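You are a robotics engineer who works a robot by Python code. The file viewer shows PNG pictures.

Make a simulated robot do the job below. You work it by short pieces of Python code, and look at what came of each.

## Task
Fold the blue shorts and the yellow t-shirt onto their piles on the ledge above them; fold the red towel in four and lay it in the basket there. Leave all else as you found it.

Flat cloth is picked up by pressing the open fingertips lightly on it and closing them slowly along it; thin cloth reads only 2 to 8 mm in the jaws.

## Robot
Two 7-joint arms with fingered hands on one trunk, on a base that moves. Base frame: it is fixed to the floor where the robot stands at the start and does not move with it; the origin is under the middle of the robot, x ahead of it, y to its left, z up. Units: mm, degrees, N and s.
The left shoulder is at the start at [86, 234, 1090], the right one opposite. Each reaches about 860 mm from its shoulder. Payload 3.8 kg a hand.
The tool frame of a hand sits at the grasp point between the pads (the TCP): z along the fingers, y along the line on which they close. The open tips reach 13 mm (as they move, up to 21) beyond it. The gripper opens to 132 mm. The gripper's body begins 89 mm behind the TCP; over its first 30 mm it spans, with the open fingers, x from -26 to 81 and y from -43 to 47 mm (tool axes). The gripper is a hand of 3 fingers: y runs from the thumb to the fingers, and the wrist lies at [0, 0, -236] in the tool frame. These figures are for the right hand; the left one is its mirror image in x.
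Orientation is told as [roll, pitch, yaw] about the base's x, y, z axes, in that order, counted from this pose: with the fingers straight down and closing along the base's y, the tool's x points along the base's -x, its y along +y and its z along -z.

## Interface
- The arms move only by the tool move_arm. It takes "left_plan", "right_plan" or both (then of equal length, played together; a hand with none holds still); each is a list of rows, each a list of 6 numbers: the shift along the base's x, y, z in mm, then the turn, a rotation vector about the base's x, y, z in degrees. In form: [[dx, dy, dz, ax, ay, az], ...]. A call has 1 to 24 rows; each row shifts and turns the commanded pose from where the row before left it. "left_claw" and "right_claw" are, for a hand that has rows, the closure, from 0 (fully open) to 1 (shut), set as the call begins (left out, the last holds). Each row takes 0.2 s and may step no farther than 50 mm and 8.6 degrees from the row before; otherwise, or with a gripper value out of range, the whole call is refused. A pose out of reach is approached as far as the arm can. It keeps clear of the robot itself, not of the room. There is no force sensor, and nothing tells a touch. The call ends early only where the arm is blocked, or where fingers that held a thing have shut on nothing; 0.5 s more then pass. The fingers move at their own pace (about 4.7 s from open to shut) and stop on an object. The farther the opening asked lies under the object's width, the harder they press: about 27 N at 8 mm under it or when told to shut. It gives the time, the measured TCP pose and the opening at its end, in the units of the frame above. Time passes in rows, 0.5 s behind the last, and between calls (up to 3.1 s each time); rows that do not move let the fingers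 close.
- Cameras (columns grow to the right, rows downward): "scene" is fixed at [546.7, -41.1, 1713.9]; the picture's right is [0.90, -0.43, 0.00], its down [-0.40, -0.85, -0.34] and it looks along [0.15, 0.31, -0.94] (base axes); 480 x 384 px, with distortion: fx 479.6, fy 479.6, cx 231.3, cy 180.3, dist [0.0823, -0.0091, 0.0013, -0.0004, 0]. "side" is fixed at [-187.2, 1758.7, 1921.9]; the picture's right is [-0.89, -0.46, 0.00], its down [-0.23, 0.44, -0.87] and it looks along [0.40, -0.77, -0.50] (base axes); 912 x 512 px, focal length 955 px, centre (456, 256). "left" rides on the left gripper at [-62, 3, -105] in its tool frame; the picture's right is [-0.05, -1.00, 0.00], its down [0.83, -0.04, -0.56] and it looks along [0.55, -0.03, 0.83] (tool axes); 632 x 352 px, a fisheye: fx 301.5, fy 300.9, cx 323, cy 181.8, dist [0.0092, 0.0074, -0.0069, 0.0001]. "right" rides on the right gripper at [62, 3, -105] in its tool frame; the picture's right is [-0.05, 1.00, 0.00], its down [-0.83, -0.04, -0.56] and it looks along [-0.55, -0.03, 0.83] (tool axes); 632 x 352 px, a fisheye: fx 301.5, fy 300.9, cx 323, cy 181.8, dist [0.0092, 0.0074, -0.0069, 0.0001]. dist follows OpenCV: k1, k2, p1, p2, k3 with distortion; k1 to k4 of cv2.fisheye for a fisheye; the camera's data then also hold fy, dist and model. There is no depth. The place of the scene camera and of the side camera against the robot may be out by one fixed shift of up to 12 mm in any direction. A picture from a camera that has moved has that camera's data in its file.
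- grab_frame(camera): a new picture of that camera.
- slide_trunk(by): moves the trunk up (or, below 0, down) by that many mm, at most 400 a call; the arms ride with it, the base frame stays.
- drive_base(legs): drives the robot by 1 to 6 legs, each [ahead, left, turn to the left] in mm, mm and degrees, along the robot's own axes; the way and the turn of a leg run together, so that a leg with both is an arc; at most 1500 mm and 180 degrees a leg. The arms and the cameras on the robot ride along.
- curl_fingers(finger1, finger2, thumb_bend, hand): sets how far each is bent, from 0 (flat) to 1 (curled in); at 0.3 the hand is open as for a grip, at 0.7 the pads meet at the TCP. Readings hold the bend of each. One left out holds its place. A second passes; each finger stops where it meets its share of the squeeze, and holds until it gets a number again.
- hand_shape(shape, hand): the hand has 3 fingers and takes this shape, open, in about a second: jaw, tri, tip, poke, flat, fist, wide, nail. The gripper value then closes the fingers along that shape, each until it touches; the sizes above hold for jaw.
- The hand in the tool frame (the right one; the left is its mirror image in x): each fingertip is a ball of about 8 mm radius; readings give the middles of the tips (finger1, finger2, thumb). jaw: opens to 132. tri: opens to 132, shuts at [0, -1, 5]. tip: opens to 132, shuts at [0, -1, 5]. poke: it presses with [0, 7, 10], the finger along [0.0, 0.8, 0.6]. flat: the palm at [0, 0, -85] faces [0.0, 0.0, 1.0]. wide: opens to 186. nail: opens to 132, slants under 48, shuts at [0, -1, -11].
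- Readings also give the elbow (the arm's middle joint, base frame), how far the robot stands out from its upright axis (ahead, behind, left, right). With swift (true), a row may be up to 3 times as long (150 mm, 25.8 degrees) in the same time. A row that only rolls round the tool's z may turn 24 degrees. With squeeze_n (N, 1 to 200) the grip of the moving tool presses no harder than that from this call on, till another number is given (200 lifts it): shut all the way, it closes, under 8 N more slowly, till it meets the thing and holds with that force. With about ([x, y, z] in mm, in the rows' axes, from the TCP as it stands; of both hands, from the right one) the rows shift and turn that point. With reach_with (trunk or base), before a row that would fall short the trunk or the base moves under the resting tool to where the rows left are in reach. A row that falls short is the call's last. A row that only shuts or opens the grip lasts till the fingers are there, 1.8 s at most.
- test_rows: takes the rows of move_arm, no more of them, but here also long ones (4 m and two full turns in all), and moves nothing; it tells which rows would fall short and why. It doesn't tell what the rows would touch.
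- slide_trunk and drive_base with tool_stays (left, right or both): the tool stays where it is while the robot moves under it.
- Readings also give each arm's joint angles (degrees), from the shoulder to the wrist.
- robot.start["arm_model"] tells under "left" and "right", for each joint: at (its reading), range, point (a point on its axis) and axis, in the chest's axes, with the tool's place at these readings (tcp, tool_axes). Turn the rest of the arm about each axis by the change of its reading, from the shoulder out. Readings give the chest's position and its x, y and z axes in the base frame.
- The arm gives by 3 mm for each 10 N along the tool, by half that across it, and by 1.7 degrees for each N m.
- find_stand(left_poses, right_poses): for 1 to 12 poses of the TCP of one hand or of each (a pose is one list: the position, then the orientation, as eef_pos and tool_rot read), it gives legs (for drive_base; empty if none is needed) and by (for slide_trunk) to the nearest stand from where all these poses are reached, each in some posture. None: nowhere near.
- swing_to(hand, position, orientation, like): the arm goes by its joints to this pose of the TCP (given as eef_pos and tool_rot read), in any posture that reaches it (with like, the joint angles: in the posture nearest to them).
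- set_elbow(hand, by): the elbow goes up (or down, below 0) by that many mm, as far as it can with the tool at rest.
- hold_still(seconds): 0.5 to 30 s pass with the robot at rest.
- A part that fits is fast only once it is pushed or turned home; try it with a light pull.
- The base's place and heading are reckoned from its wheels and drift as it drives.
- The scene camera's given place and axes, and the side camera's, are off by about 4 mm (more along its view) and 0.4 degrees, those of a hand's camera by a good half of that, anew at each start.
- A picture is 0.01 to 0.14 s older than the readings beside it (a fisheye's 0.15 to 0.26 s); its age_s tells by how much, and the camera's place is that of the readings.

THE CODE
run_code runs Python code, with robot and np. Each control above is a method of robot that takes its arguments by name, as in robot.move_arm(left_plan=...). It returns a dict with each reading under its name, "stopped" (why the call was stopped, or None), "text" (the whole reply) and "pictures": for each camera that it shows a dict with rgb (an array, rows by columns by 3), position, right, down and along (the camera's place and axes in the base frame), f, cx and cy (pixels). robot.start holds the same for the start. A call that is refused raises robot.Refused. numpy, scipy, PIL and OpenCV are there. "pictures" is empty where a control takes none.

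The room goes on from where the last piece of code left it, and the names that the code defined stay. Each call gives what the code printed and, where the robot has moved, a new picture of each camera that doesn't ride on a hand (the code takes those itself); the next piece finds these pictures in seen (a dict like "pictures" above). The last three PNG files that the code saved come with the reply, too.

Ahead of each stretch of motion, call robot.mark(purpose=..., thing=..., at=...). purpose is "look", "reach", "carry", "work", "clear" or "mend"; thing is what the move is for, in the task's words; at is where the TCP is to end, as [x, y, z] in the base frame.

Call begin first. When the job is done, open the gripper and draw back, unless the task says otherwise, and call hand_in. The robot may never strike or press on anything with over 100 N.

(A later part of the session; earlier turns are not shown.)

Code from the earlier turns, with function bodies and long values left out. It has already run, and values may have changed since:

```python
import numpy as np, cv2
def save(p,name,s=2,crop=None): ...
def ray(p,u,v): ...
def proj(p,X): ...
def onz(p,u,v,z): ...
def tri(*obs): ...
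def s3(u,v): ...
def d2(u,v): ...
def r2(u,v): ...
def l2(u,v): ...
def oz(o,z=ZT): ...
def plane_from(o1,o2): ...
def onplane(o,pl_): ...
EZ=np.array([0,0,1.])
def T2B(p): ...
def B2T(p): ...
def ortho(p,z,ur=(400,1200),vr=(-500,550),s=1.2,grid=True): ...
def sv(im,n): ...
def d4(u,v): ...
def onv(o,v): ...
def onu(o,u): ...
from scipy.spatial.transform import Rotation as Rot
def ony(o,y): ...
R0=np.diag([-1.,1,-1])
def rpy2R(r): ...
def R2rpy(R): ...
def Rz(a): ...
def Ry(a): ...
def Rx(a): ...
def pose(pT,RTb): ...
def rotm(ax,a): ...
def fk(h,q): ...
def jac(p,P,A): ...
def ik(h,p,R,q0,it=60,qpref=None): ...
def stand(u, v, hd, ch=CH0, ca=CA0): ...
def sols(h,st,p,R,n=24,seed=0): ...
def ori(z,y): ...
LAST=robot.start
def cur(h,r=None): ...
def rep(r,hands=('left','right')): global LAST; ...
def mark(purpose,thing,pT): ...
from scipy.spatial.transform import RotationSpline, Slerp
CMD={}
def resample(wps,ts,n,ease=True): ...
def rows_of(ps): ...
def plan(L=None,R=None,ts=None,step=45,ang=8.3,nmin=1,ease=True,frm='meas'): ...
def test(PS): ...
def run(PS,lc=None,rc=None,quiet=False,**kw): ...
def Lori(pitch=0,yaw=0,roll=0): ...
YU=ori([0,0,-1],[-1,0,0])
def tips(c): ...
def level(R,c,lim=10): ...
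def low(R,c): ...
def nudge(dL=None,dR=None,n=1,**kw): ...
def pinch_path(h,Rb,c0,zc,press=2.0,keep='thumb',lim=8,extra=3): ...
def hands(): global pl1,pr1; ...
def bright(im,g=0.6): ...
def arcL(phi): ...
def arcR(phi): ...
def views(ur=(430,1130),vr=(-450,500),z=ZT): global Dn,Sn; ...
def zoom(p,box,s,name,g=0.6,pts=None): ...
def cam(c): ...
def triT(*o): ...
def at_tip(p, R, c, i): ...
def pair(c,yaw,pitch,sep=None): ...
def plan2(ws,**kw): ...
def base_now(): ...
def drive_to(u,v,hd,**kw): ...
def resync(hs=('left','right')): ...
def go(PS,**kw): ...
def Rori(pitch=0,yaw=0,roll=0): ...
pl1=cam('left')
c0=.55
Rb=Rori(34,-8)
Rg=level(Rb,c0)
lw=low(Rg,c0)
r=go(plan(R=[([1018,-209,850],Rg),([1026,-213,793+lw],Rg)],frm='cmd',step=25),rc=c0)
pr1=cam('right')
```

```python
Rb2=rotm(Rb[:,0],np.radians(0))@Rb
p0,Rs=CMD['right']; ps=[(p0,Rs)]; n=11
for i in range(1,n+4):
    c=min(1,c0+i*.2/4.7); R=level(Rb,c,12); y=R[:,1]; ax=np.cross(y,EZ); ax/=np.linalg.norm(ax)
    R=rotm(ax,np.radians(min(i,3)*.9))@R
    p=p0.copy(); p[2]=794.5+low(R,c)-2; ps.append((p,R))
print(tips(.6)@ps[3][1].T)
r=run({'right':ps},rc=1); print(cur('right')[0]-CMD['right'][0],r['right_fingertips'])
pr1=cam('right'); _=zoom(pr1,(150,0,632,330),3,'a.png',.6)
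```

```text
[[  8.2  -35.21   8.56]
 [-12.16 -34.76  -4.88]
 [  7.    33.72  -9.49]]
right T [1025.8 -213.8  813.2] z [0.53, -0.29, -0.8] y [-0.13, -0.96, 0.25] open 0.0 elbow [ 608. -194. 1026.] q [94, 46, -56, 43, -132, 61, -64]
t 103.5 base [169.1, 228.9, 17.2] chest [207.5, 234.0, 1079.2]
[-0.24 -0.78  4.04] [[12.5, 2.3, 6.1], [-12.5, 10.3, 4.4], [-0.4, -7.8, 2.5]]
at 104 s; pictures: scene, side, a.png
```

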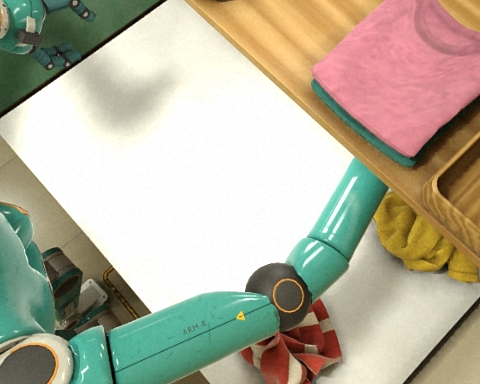

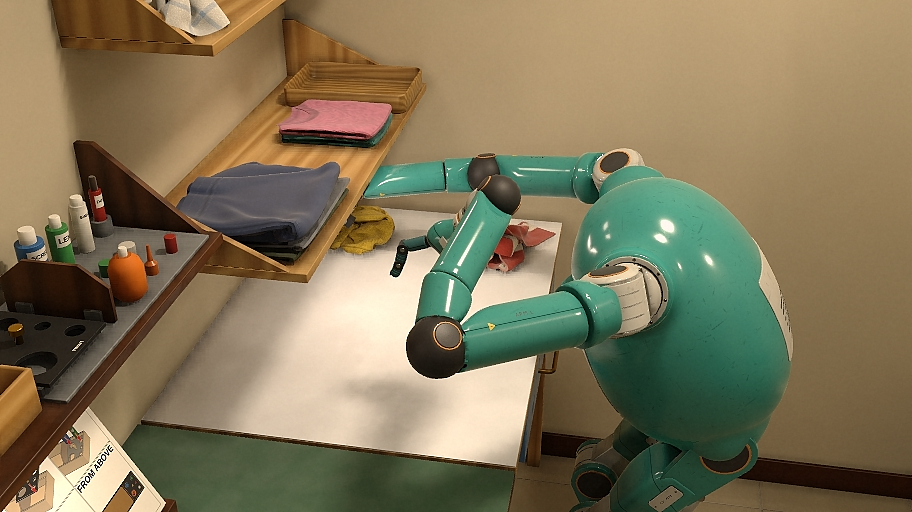

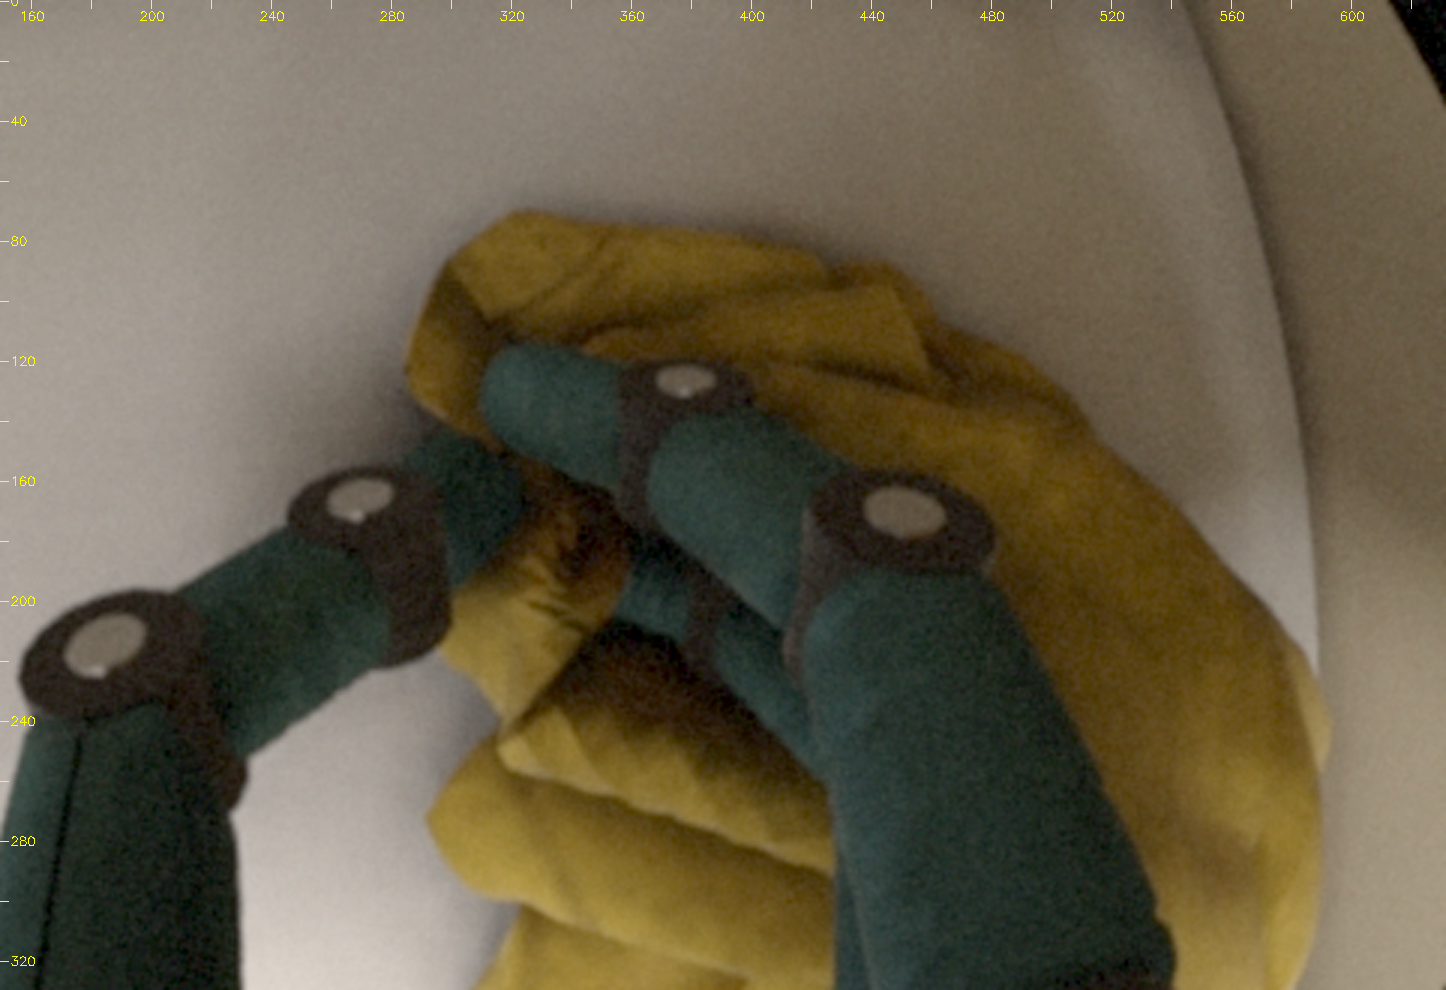

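```python
mark('work','yellow t-shirt',[655,60,1390])
PS=plan(R=[([1000,-150,850],Rori(40,-4,4)),([870,20,900],Rori(45,15)),([715,80,1010],Rori(45,30)),([665,70,1200],Rori(58,35)),([655,60,1390],Rori(68,35))],frm='cmd',step=46)
r=go(PS)
hands(); Sn=cam('scene'); Dn=cam('side'); _=zoom(Dn,(300,0,600,340),4,'a.png',.8)
```

```text
28 rows: every row is in reach
right T [ 654.7   60.1 1390.3] z [0.76, 0.53, -0.38] y [0.57, -0.82, -0.0] open 0.0 elbow [ 538. -249. 1252.] q [134, 67, -23, 109, -92, 97, -45]
t 110.8 base [169.1, 229.0, 17.2] chest [208.1, 234.1, 1078.6]
at 112 s; pictures: scene, side, hands.png, a.png
```

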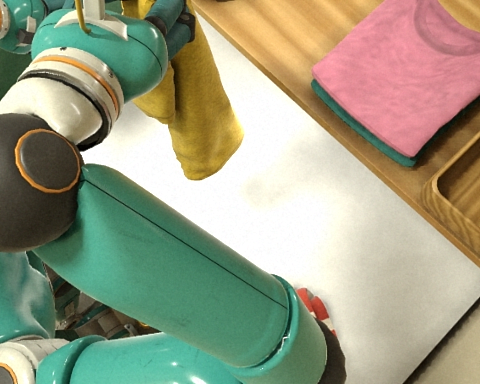

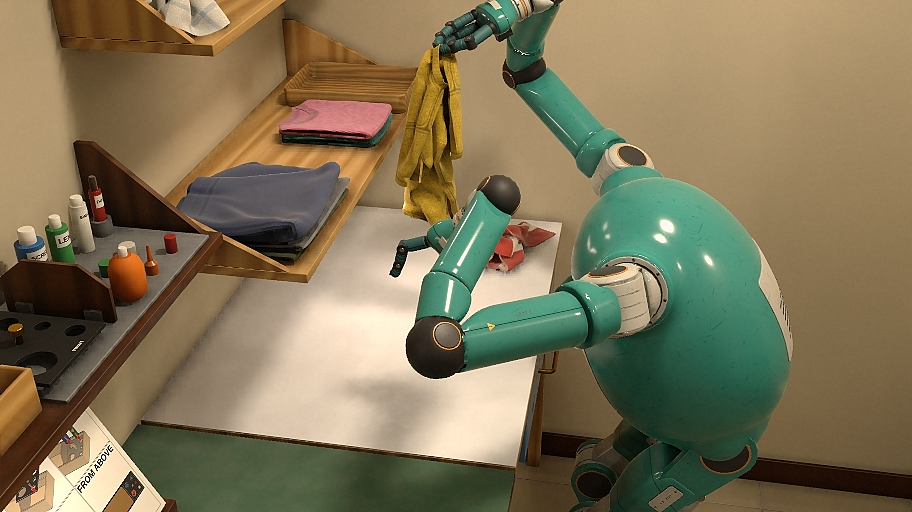

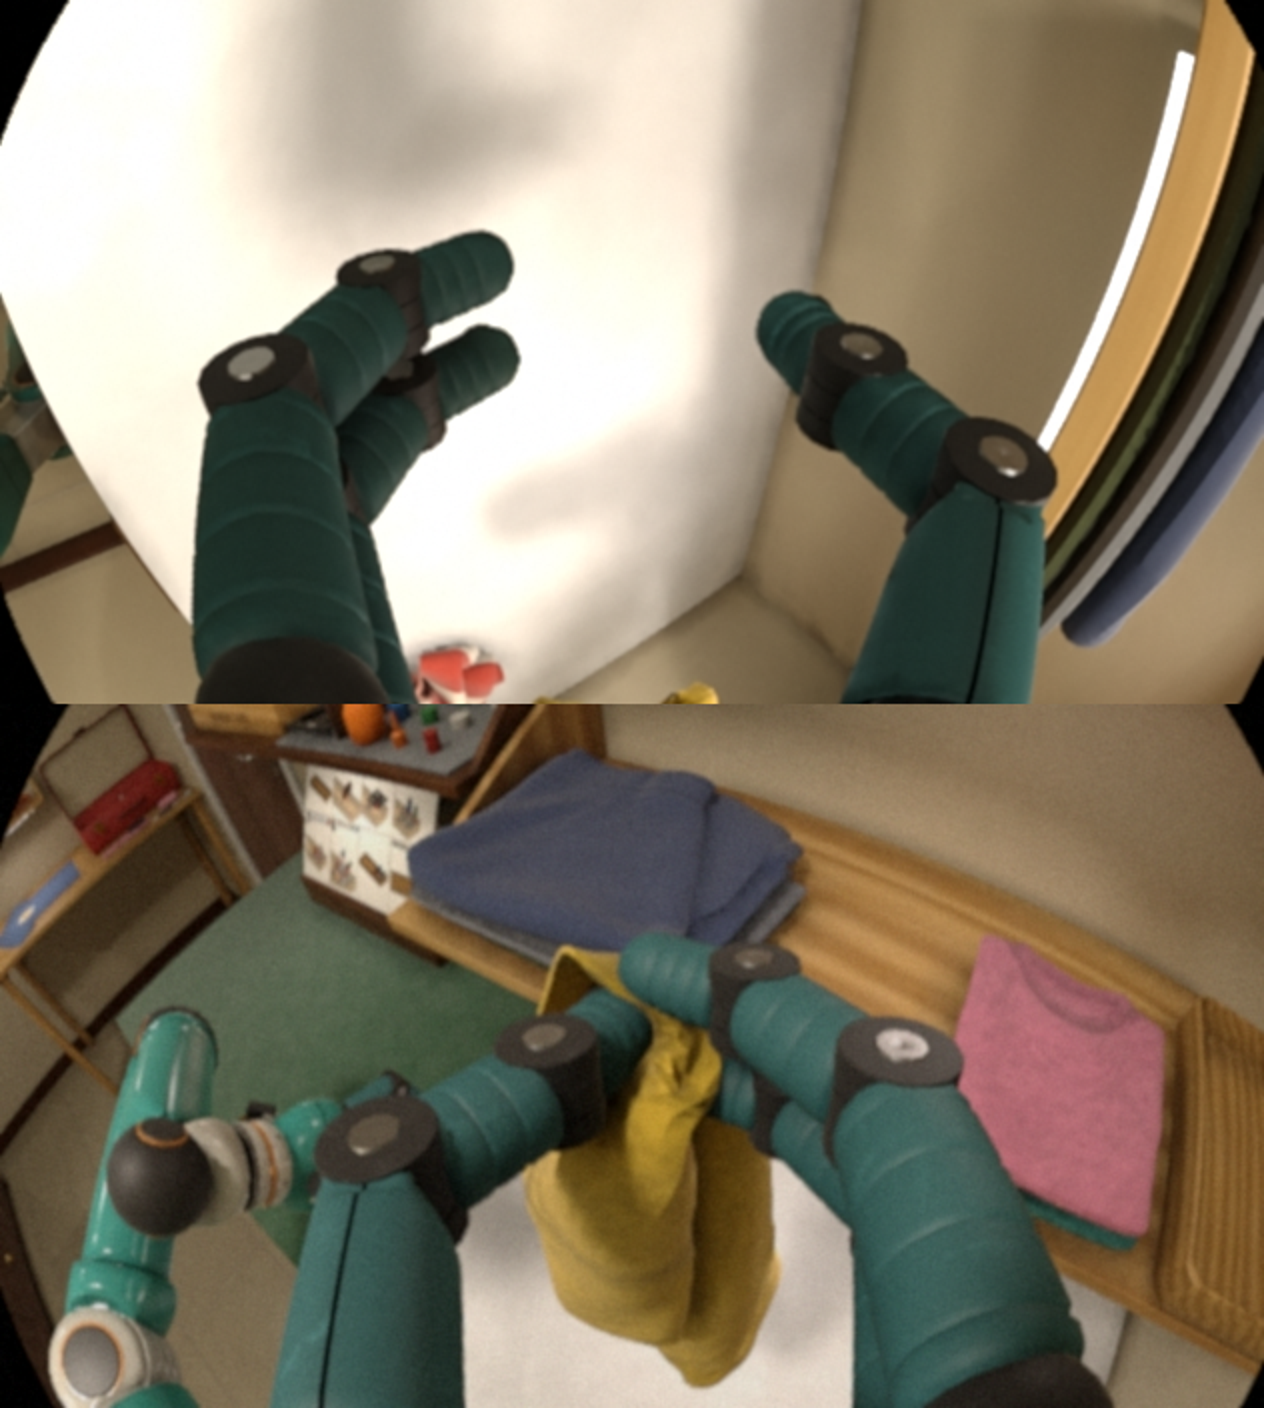

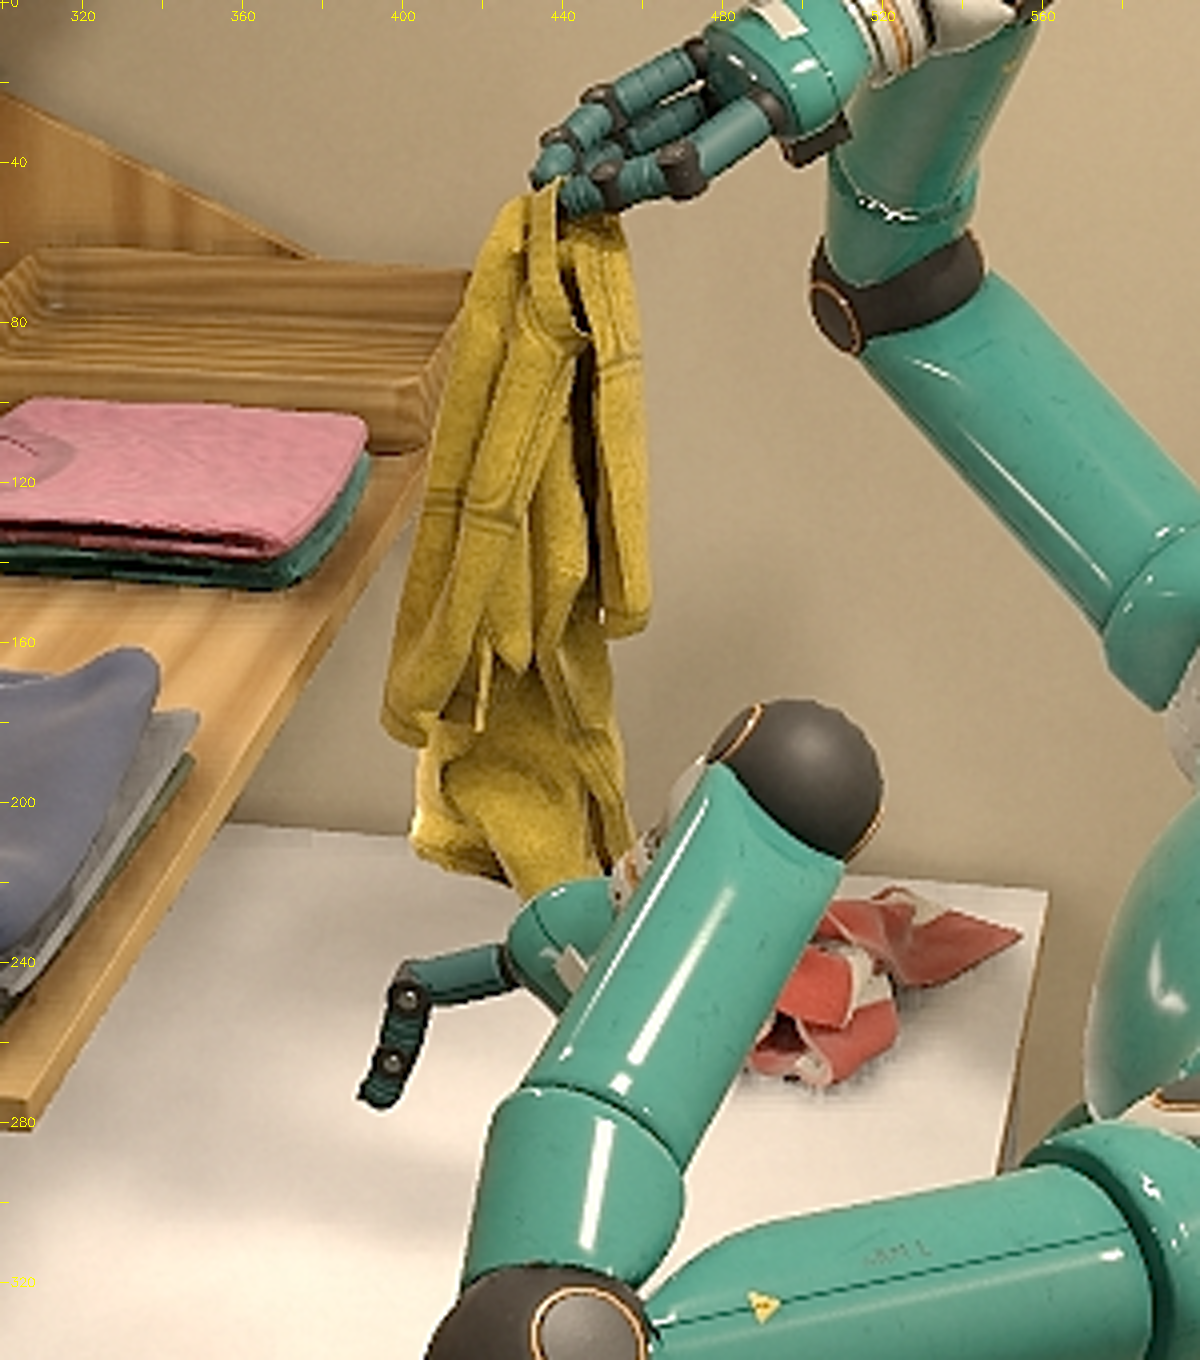

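```python
mark('reach','yellow t-shirt',[600,150,1100])
r=drive_to(130,165,0)
RLv=Rz(-50)@Ry(-85)@YU
r=go(plan(L=[([600,255,1170],RLv)],R=[([630,50,1395],None)],frm='cmd',step=40))
hands(); Sn=cam('scene'); Dn=cam('side'); _=zoom(Dn,(350,0,600,280),5,'a.png',.8)
sv(np.ascontiguousarray(np.rot90(cv2.resize(bright(pl1['rgb'],.8),None,fx=2.5,fy=2.5,interpolation=cv2.INTER_CUBIC))),'b.png')
```

```text
left T [ 565.7  331.1 1047.4] z [0.64, -0.0, -0.77] y [-0.77, -0.0, -0.64] open 50.7 elbow [ 464.  602. 1111.] q [99, 67, -29, 144, -101, 115, 88]
right T [ 556.4   56.  1390.5] z [0.76, 0.53, -0.38] y [0.57, -0.82, -0.0] open 0.0 elbow [ 441. -254. 1252.] q [134, 67, -23, 109, -92, 97, -45]
t 113.5 base [77.3, 192.1, 17.2] chest [115.6, 201.0, 1078.7]
base T [130.6 160.7   0. ]
10 rows: left hand would fall short: row 1, 2, 3, 4, 5, 6, 7, 8, 9, 10 (row 1: joint 4, 6 at its end (1 is at the shoulder); short by 8.0 mm and 4.0 degrees; another posture of the arm reaches the last pose; with reach_with the robot looks for a place from which the rows are in reach)
NOT RUN
at 115 s; pictures: scene, side, hands.png, a.png, b.png
```

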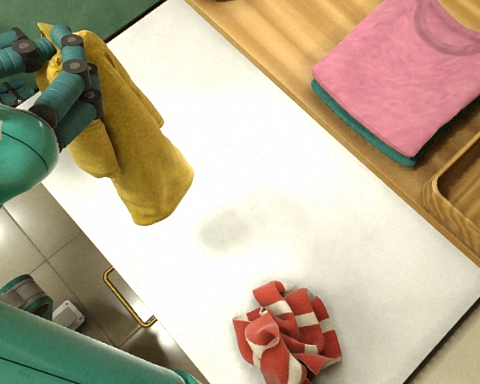

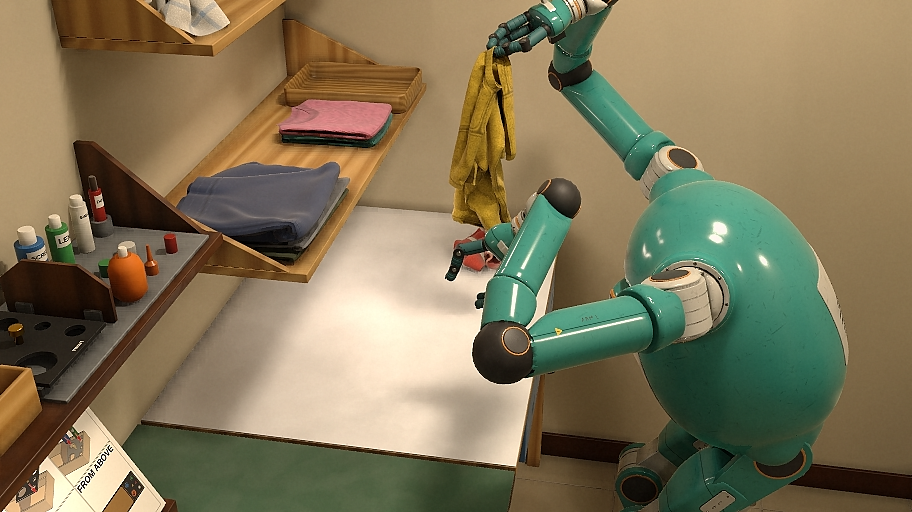

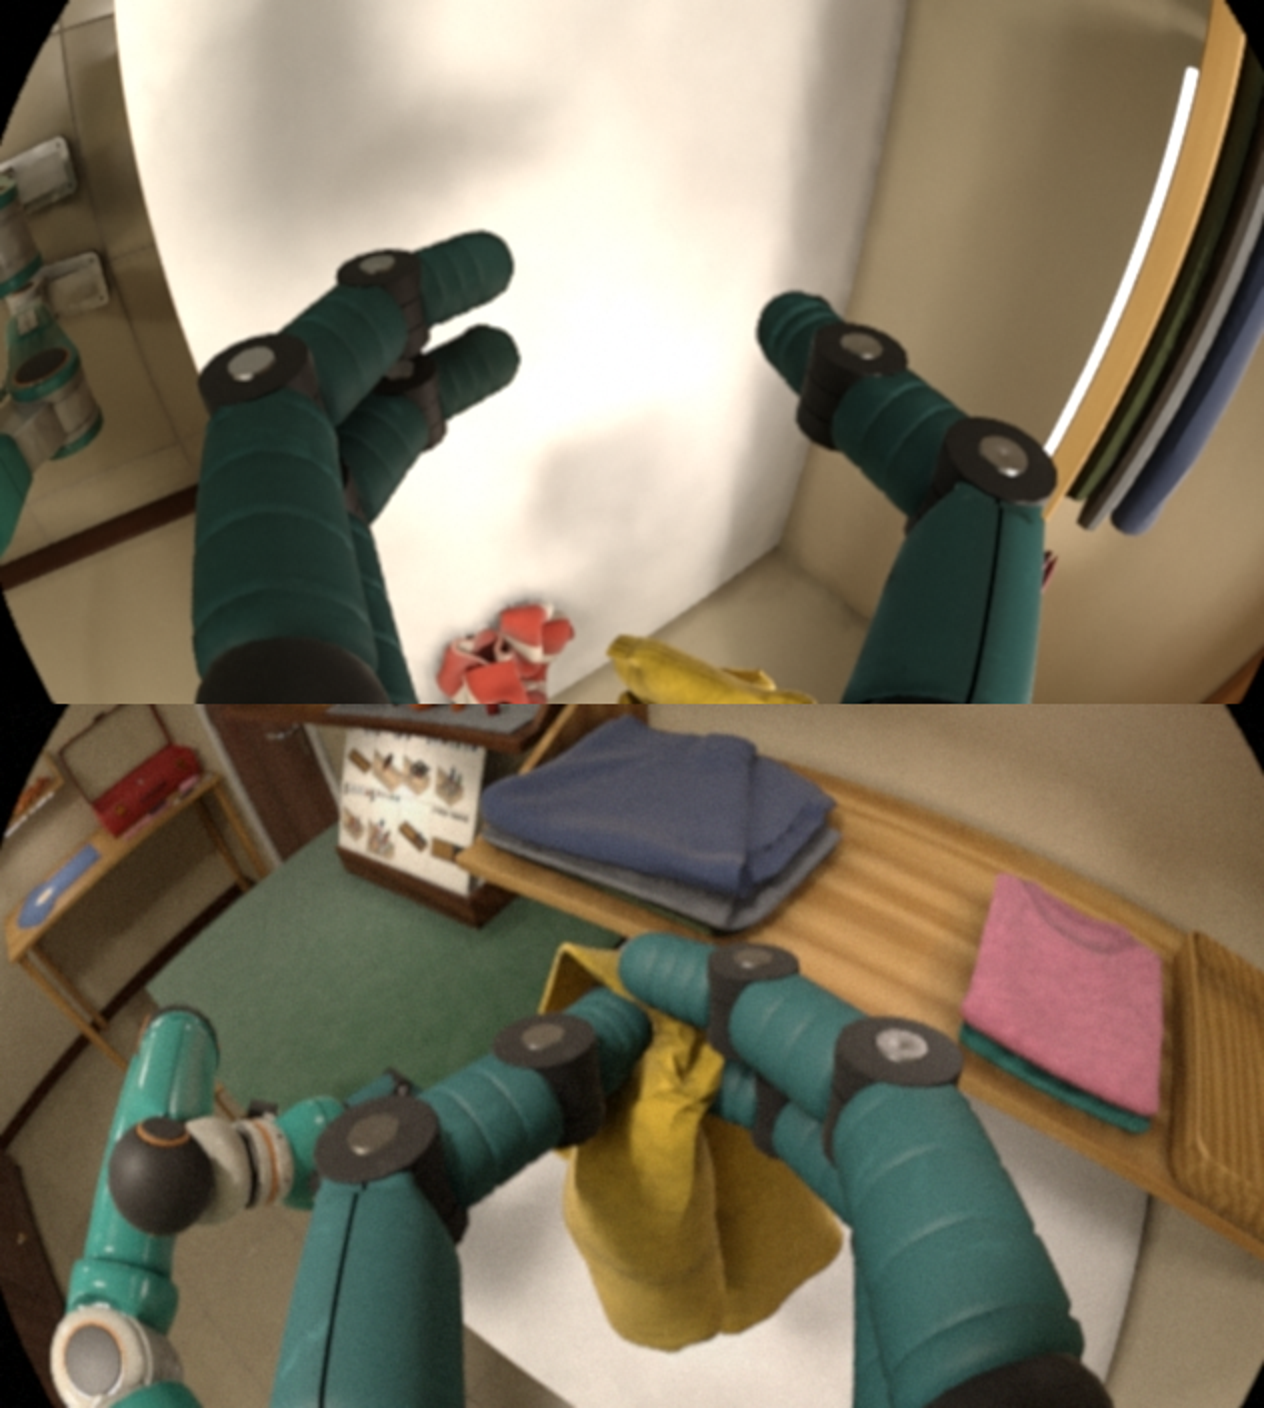

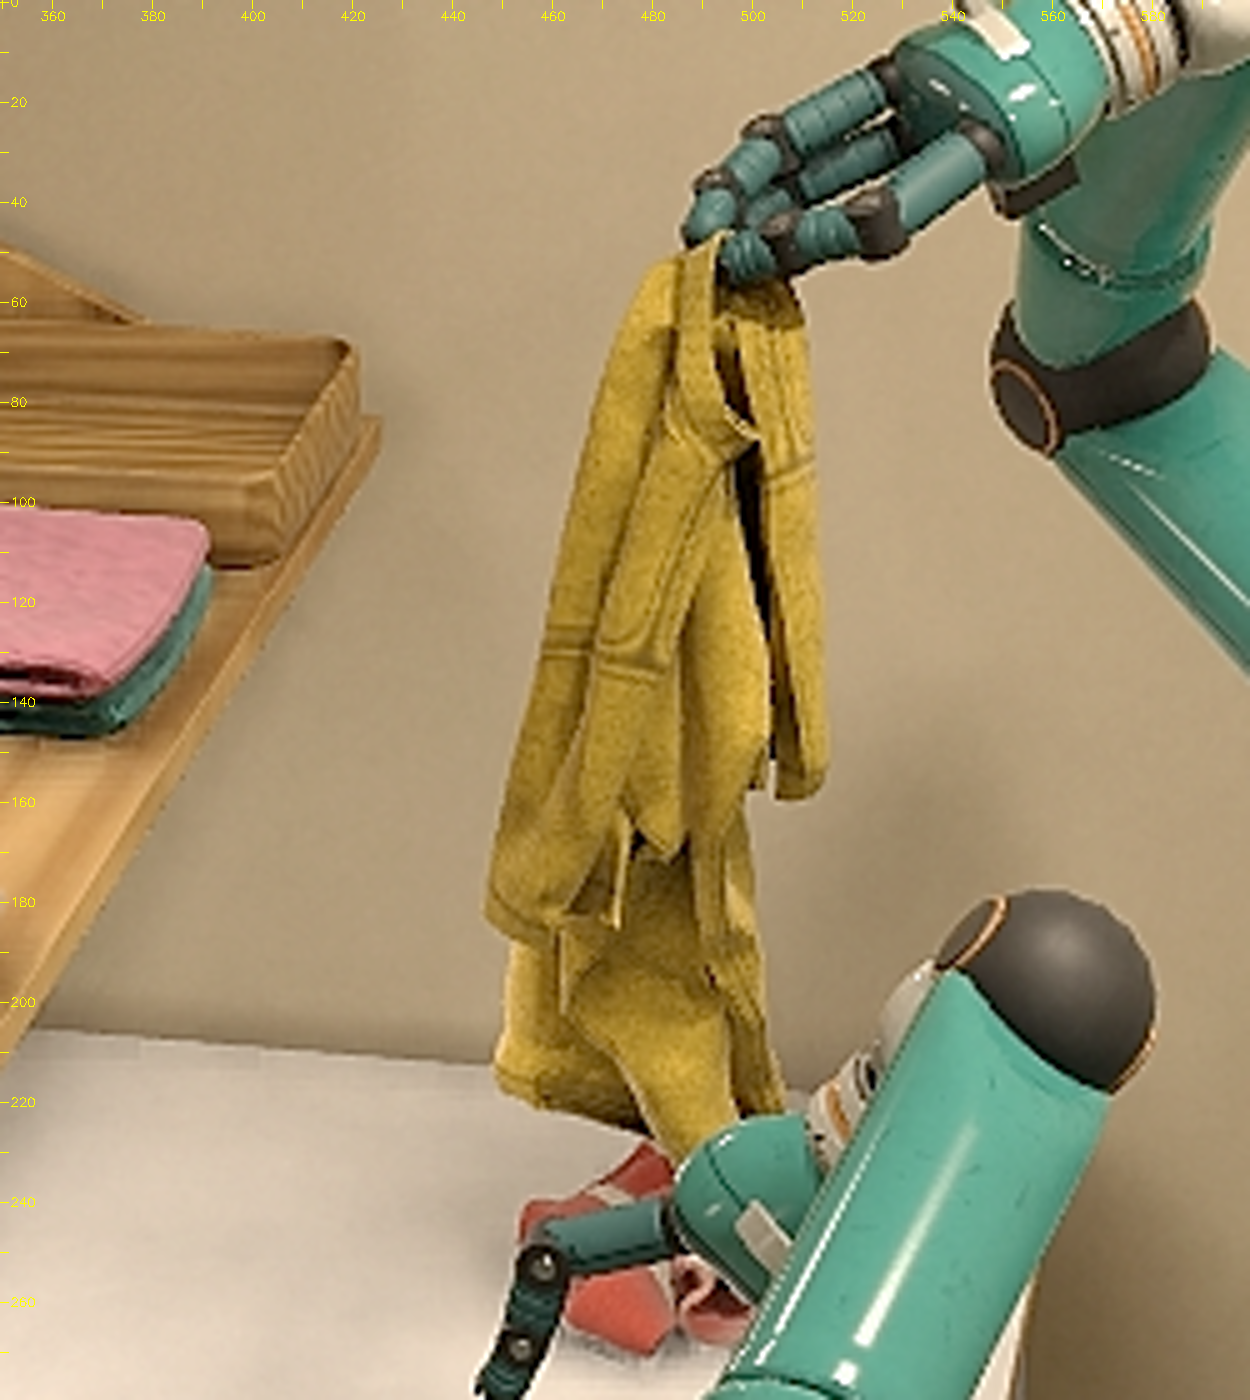

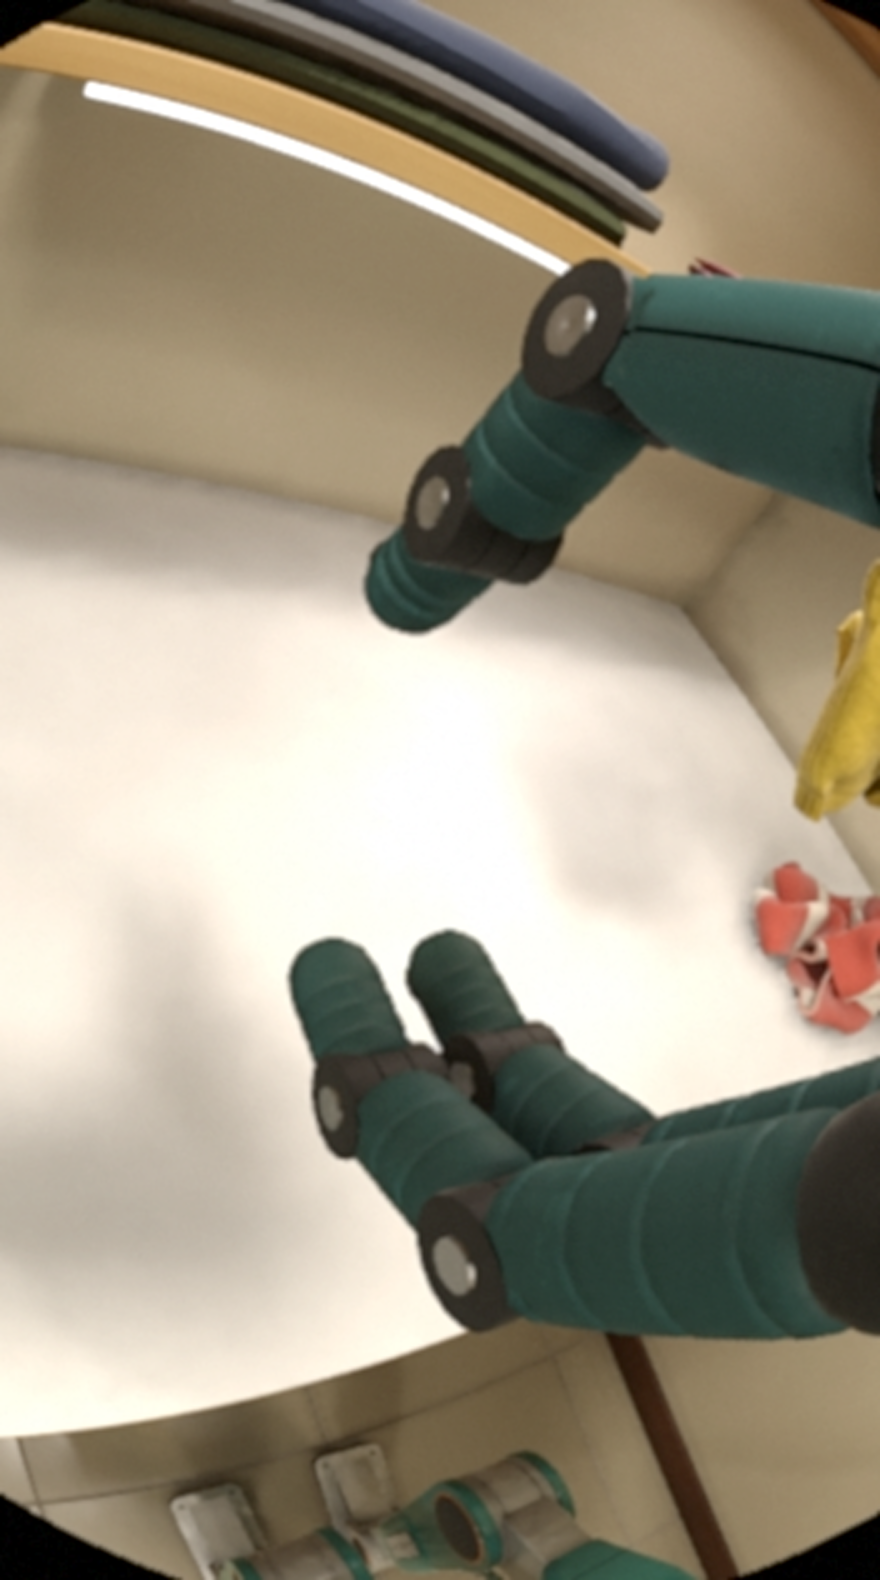

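```python
zd=np.array([.3,-.95,-.1])
for yd in ([-1,0,0],[1,0,0]):
    RLv=ori(zd,yd)
    PS=plan(L=[([640,330,1090],Slerp([0,1],Rot.from_matrix([CMD['left'][1],RLv]))(.35).as_matrix()),([615,235,1215],RLv)],R=[([610,58,1395],None),([660,60,1400],None)],frm='cmd',step=40); test(PS)
    st=stand(*base_now()); print(sorted([(s[0].tolist(),s[1].tolist()) for s in sols('left',st,[650,110,1230],RLv)],key=lambda s:s[1][2])[::3])
```

```text
14 rows: every row is in reach
[([93.0, 5.0, 16.0, 109.0, 59.0, -96.0, -100.0], [509.0, 326.0, 963.0]), ([93.0, 43.0, -16.0, 109.0, 84.0, -57.0, -87.0], [513.0, 513.0, 1023.0]), ([104.0, 62.0, -39.0, 110.0, -81.0, 34.0, 92.0], [484.0, 578.0, 1108.0]), ([-44.0, 145.0, 95.0, 101.0, 162.0, -16.0, -139.0], [413.0, 580.0, 1215.0]), ([137.0, 74.0, -85.0, 111.0, -24.0, 11.0, 48.0], [432.0, 593.0, 1228.0]), ([151.0, 74.0, -105.0, 111.0, 31.0, 11.0, -3.0], [413.0, 582.0, 1268.0]), ([162.0, 71.0, -119.0, 110.0, 57.0, 17.0, -25.0], [398.0, 568.0, 1299.0])]
22 rows: left hand would fall short: row 3, 6, 7, 8, 9, 10, 11, 12, 13, 14, 15, 16, 17, 18, 19, 20, 21, 22 (row 3: joint 4, 6 at its end (1 is at the shoulder); short by 4.0 mm and 3.0 degrees; another posture of the arm reaches the last pose; with reach_with the robot looks for a place from which the rows are in reach)
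[([92.0, 8.0, 14.0, 109.0, 61.0, -93.0, 81.0], [512.0, 341.0, 962.0]), ([94.0, 0.0, 20.0, 109.0, 56.0, -100.0, 77.0], [504.0, 302.0, 966.0]), ([91.0, 35.0, -8.0, 109.0, 79.0, -66.0, 91.0], [519.0, 476.0, 997.0]), ([99.0, 57.0, -31.0, 110.0, -87.0, 41.0, -87.0], [495.0, 562.0, 1078.0]), ([121.0, 72.0, -65.0, 111.0, -61.0, 18.0, -100.0], [454.0, 596.0, 1180.0]), ([138.0, 74.0, -87.0, 111.0, 161.0, -10.0, 43.0], [430.0, 593.0, 1232.0]), ([148.0, 74.0, -100.0, 111.0, -161.0, -10.0, 8.0], [418.0, 586.0, 1259.0]), ([154.0, 73.0, -108.0, 111.0, 39.0, 12.0, 170.0], [409.0, 579.0, 1276.0])]
at 118 s; pictures: scene, side
```

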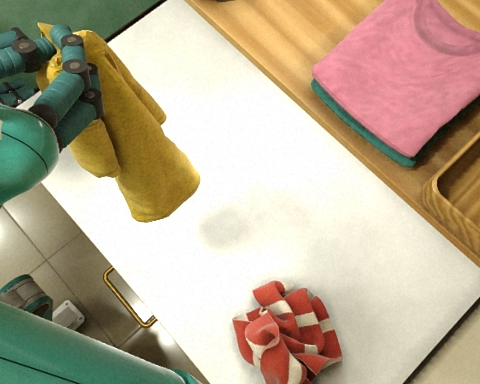

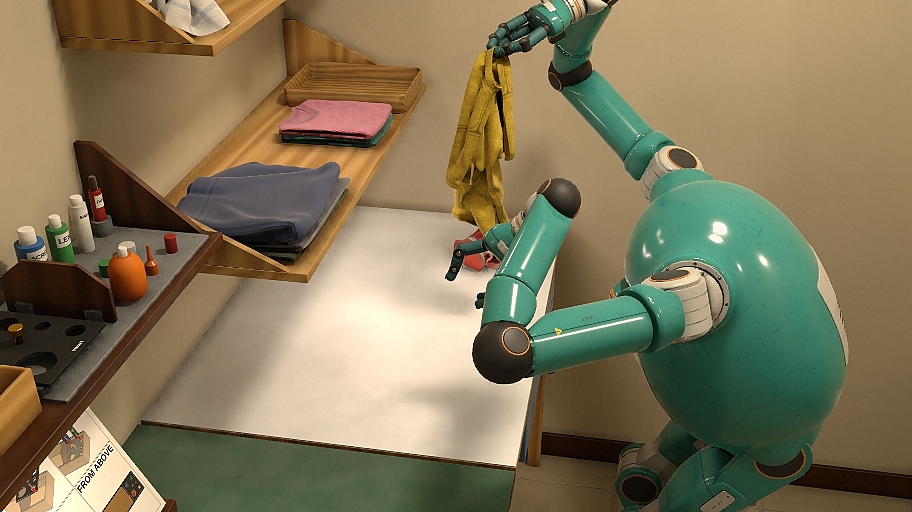

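```python
RLv=ori(zd,[-1,0,0])
PS=plan(L=[([640,330,1090],Slerp([0,1],Rot.from_matrix([CMD['left'][1],RLv]))(.35).as_matrix()),([615,235,1215],RLv)],R=[([600,58,1395],None),([645,60,1400],None)],frm='cmd',step=34)
r=go(PS)
```

```text
14 rows: every row is in reach
left T [ 614.8  235.2 1215. ] z [0.3, -0.95, -0.1] y [-0.95, -0.3, -0.03] open 50.7 elbow [ 426.  632. 1024.] q [74, 65, -3, 118, -71, 51, 80]
right T [ 646.    60.1 1400.1] z [0.76, 0.53, -0.38] y [0.57, -0.82, -0.0] open 0.0 elbow [ 460. -235. 1242.] q [132, 63, -27, 96, -98, 90, -57]
t 121.5 base [77.0, 192.0, 17.2] chest [115.8, 201.2, 1079.5]
at 122 s; pictures: scene, side
```

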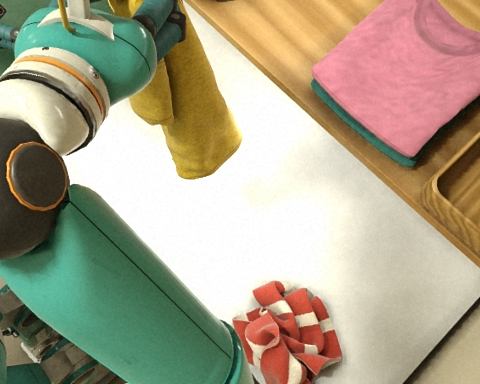

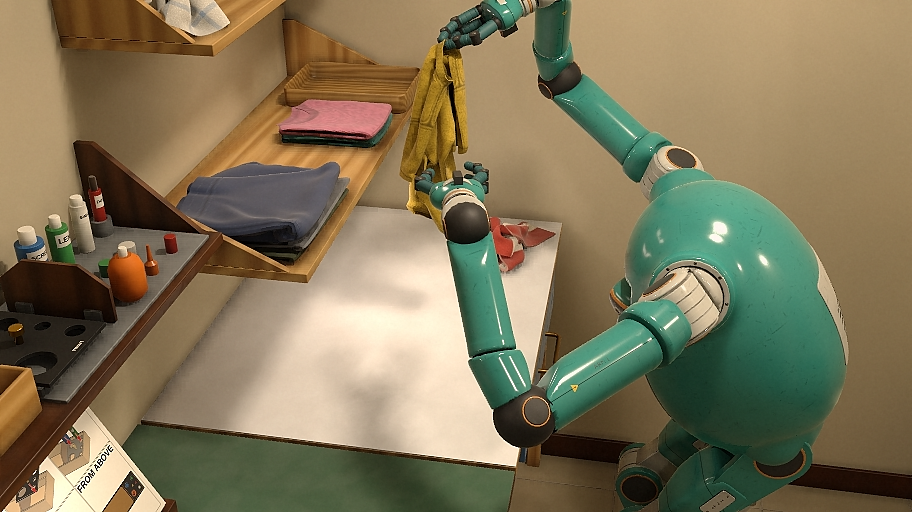

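```python
pl1=cam('left'); pr1=cam('right'); Sn=cam('scene'); Dn=cam('side'); _=zoom(Dn,(350,0,560,280),5,'a.png',.8)
_=zoom(pl1,(100,0,560,352),3,'b.png',.8)
```

```text
at 123 s; pictures: a.png, b.png
```

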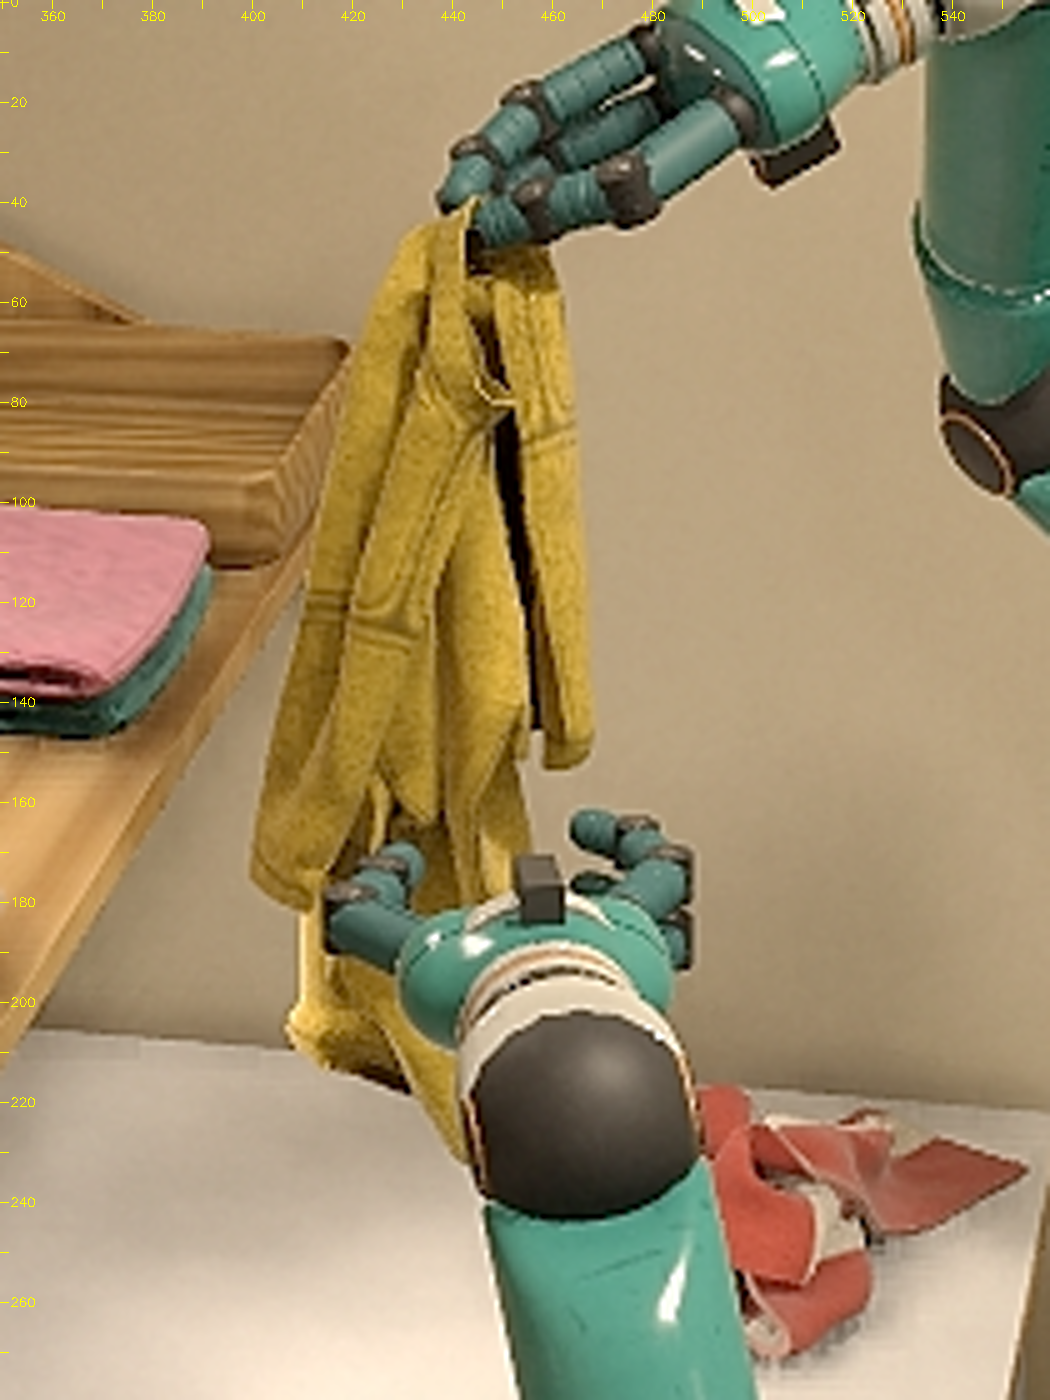

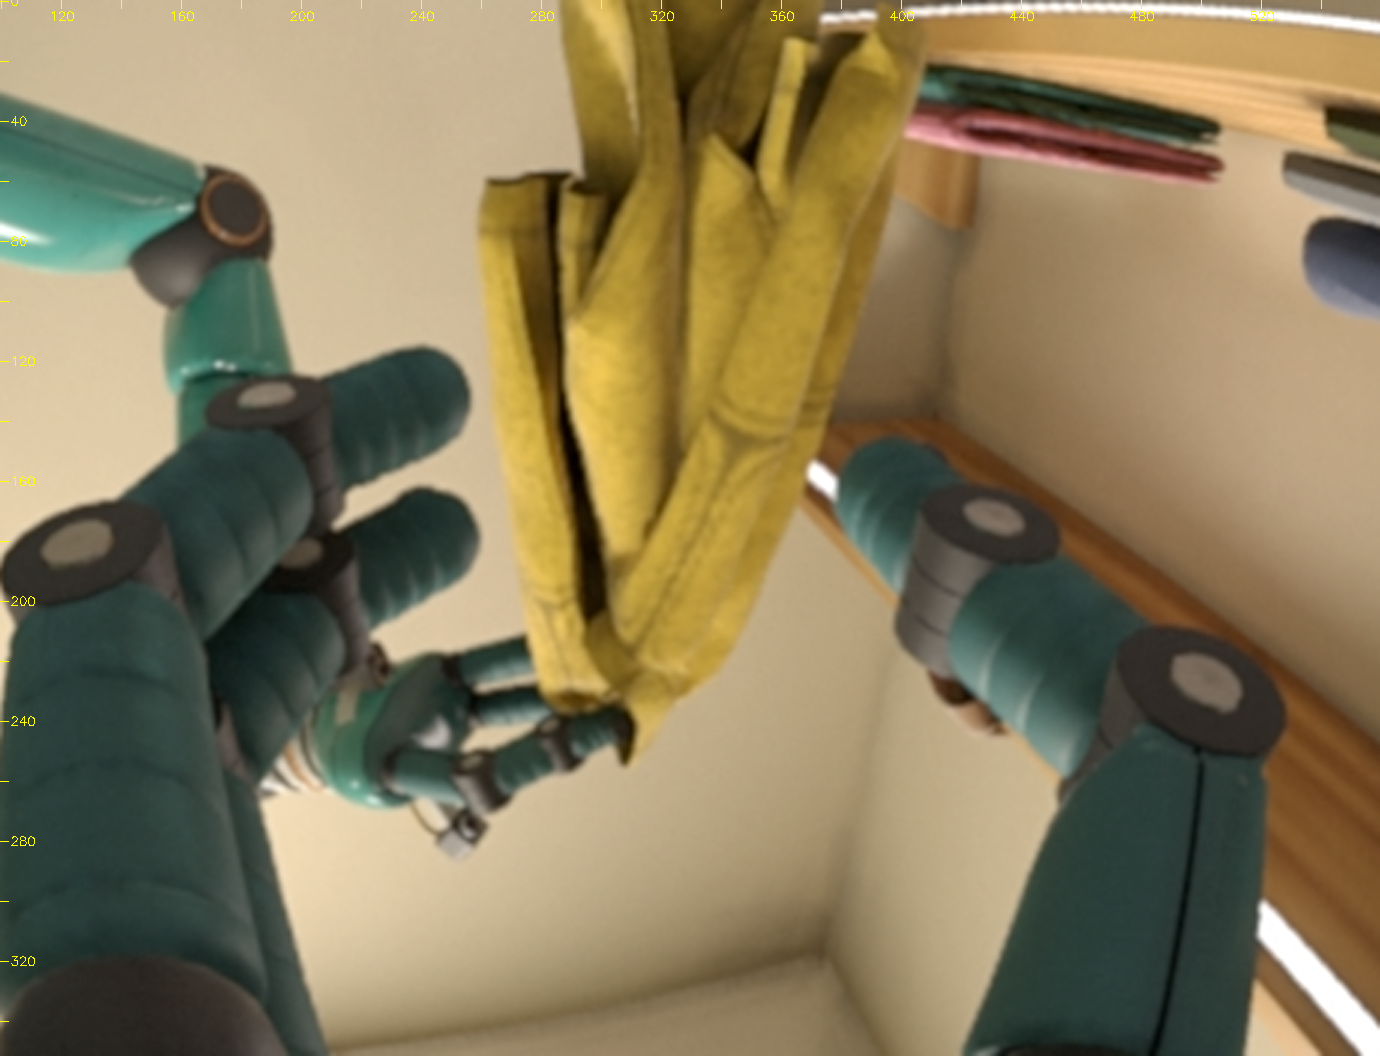

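```python
pl1=cam('left'); Dn=cam('side')
a=zoom(pl1,(280,80,400,240),6,None,.8); b=zoom(Dn,(395,65,475,161),10,None,.8); sv(np.hstack([a,b]),'a.png')
print('T',triT((pl1,349,148),(Dn,429,123)))
print('neck',triT((pl1,312,220),(Dn,446,83)))
print('far ridge seam',triT((pl1,371,137),(Dn,414,121)))
print('other T',triT((pl1,283,202),(Dn,460,87)))
print('cuff',triT((pl1,391,12),(Dn,408,181)))
print('right tcp proj',proj(pl1,T2B(cur('right')[0])),proj(Dn,T2B(cur('right')[0])), 'left tips side',proj(Dn,T2B(cur('left')[0]+np.array(LAST['left_fingertips'])@cur('left')[1].T)))
```

```text
T (array([ 675.,  112., 1260.]), [2.1, 2.1])
neck (array([ 644.,  103., 1337.]), [1.7, 1.7])
far ridge seam (array([ 705.,   98., 1257.]), [0.5, 0.5])
other T (array([ 621.,   83., 1324.]), [0.5, 0.5])
cuff (array([ 715.,  106., 1139.]), [2.4, 2.4])
right tcp proj [302.44 242.34] [448.4   41.78] left tips side [[465.88 181.11]
 [466.24 168.15]
 [428.15 175.55]]
at 123 s; pictures: a.png
```

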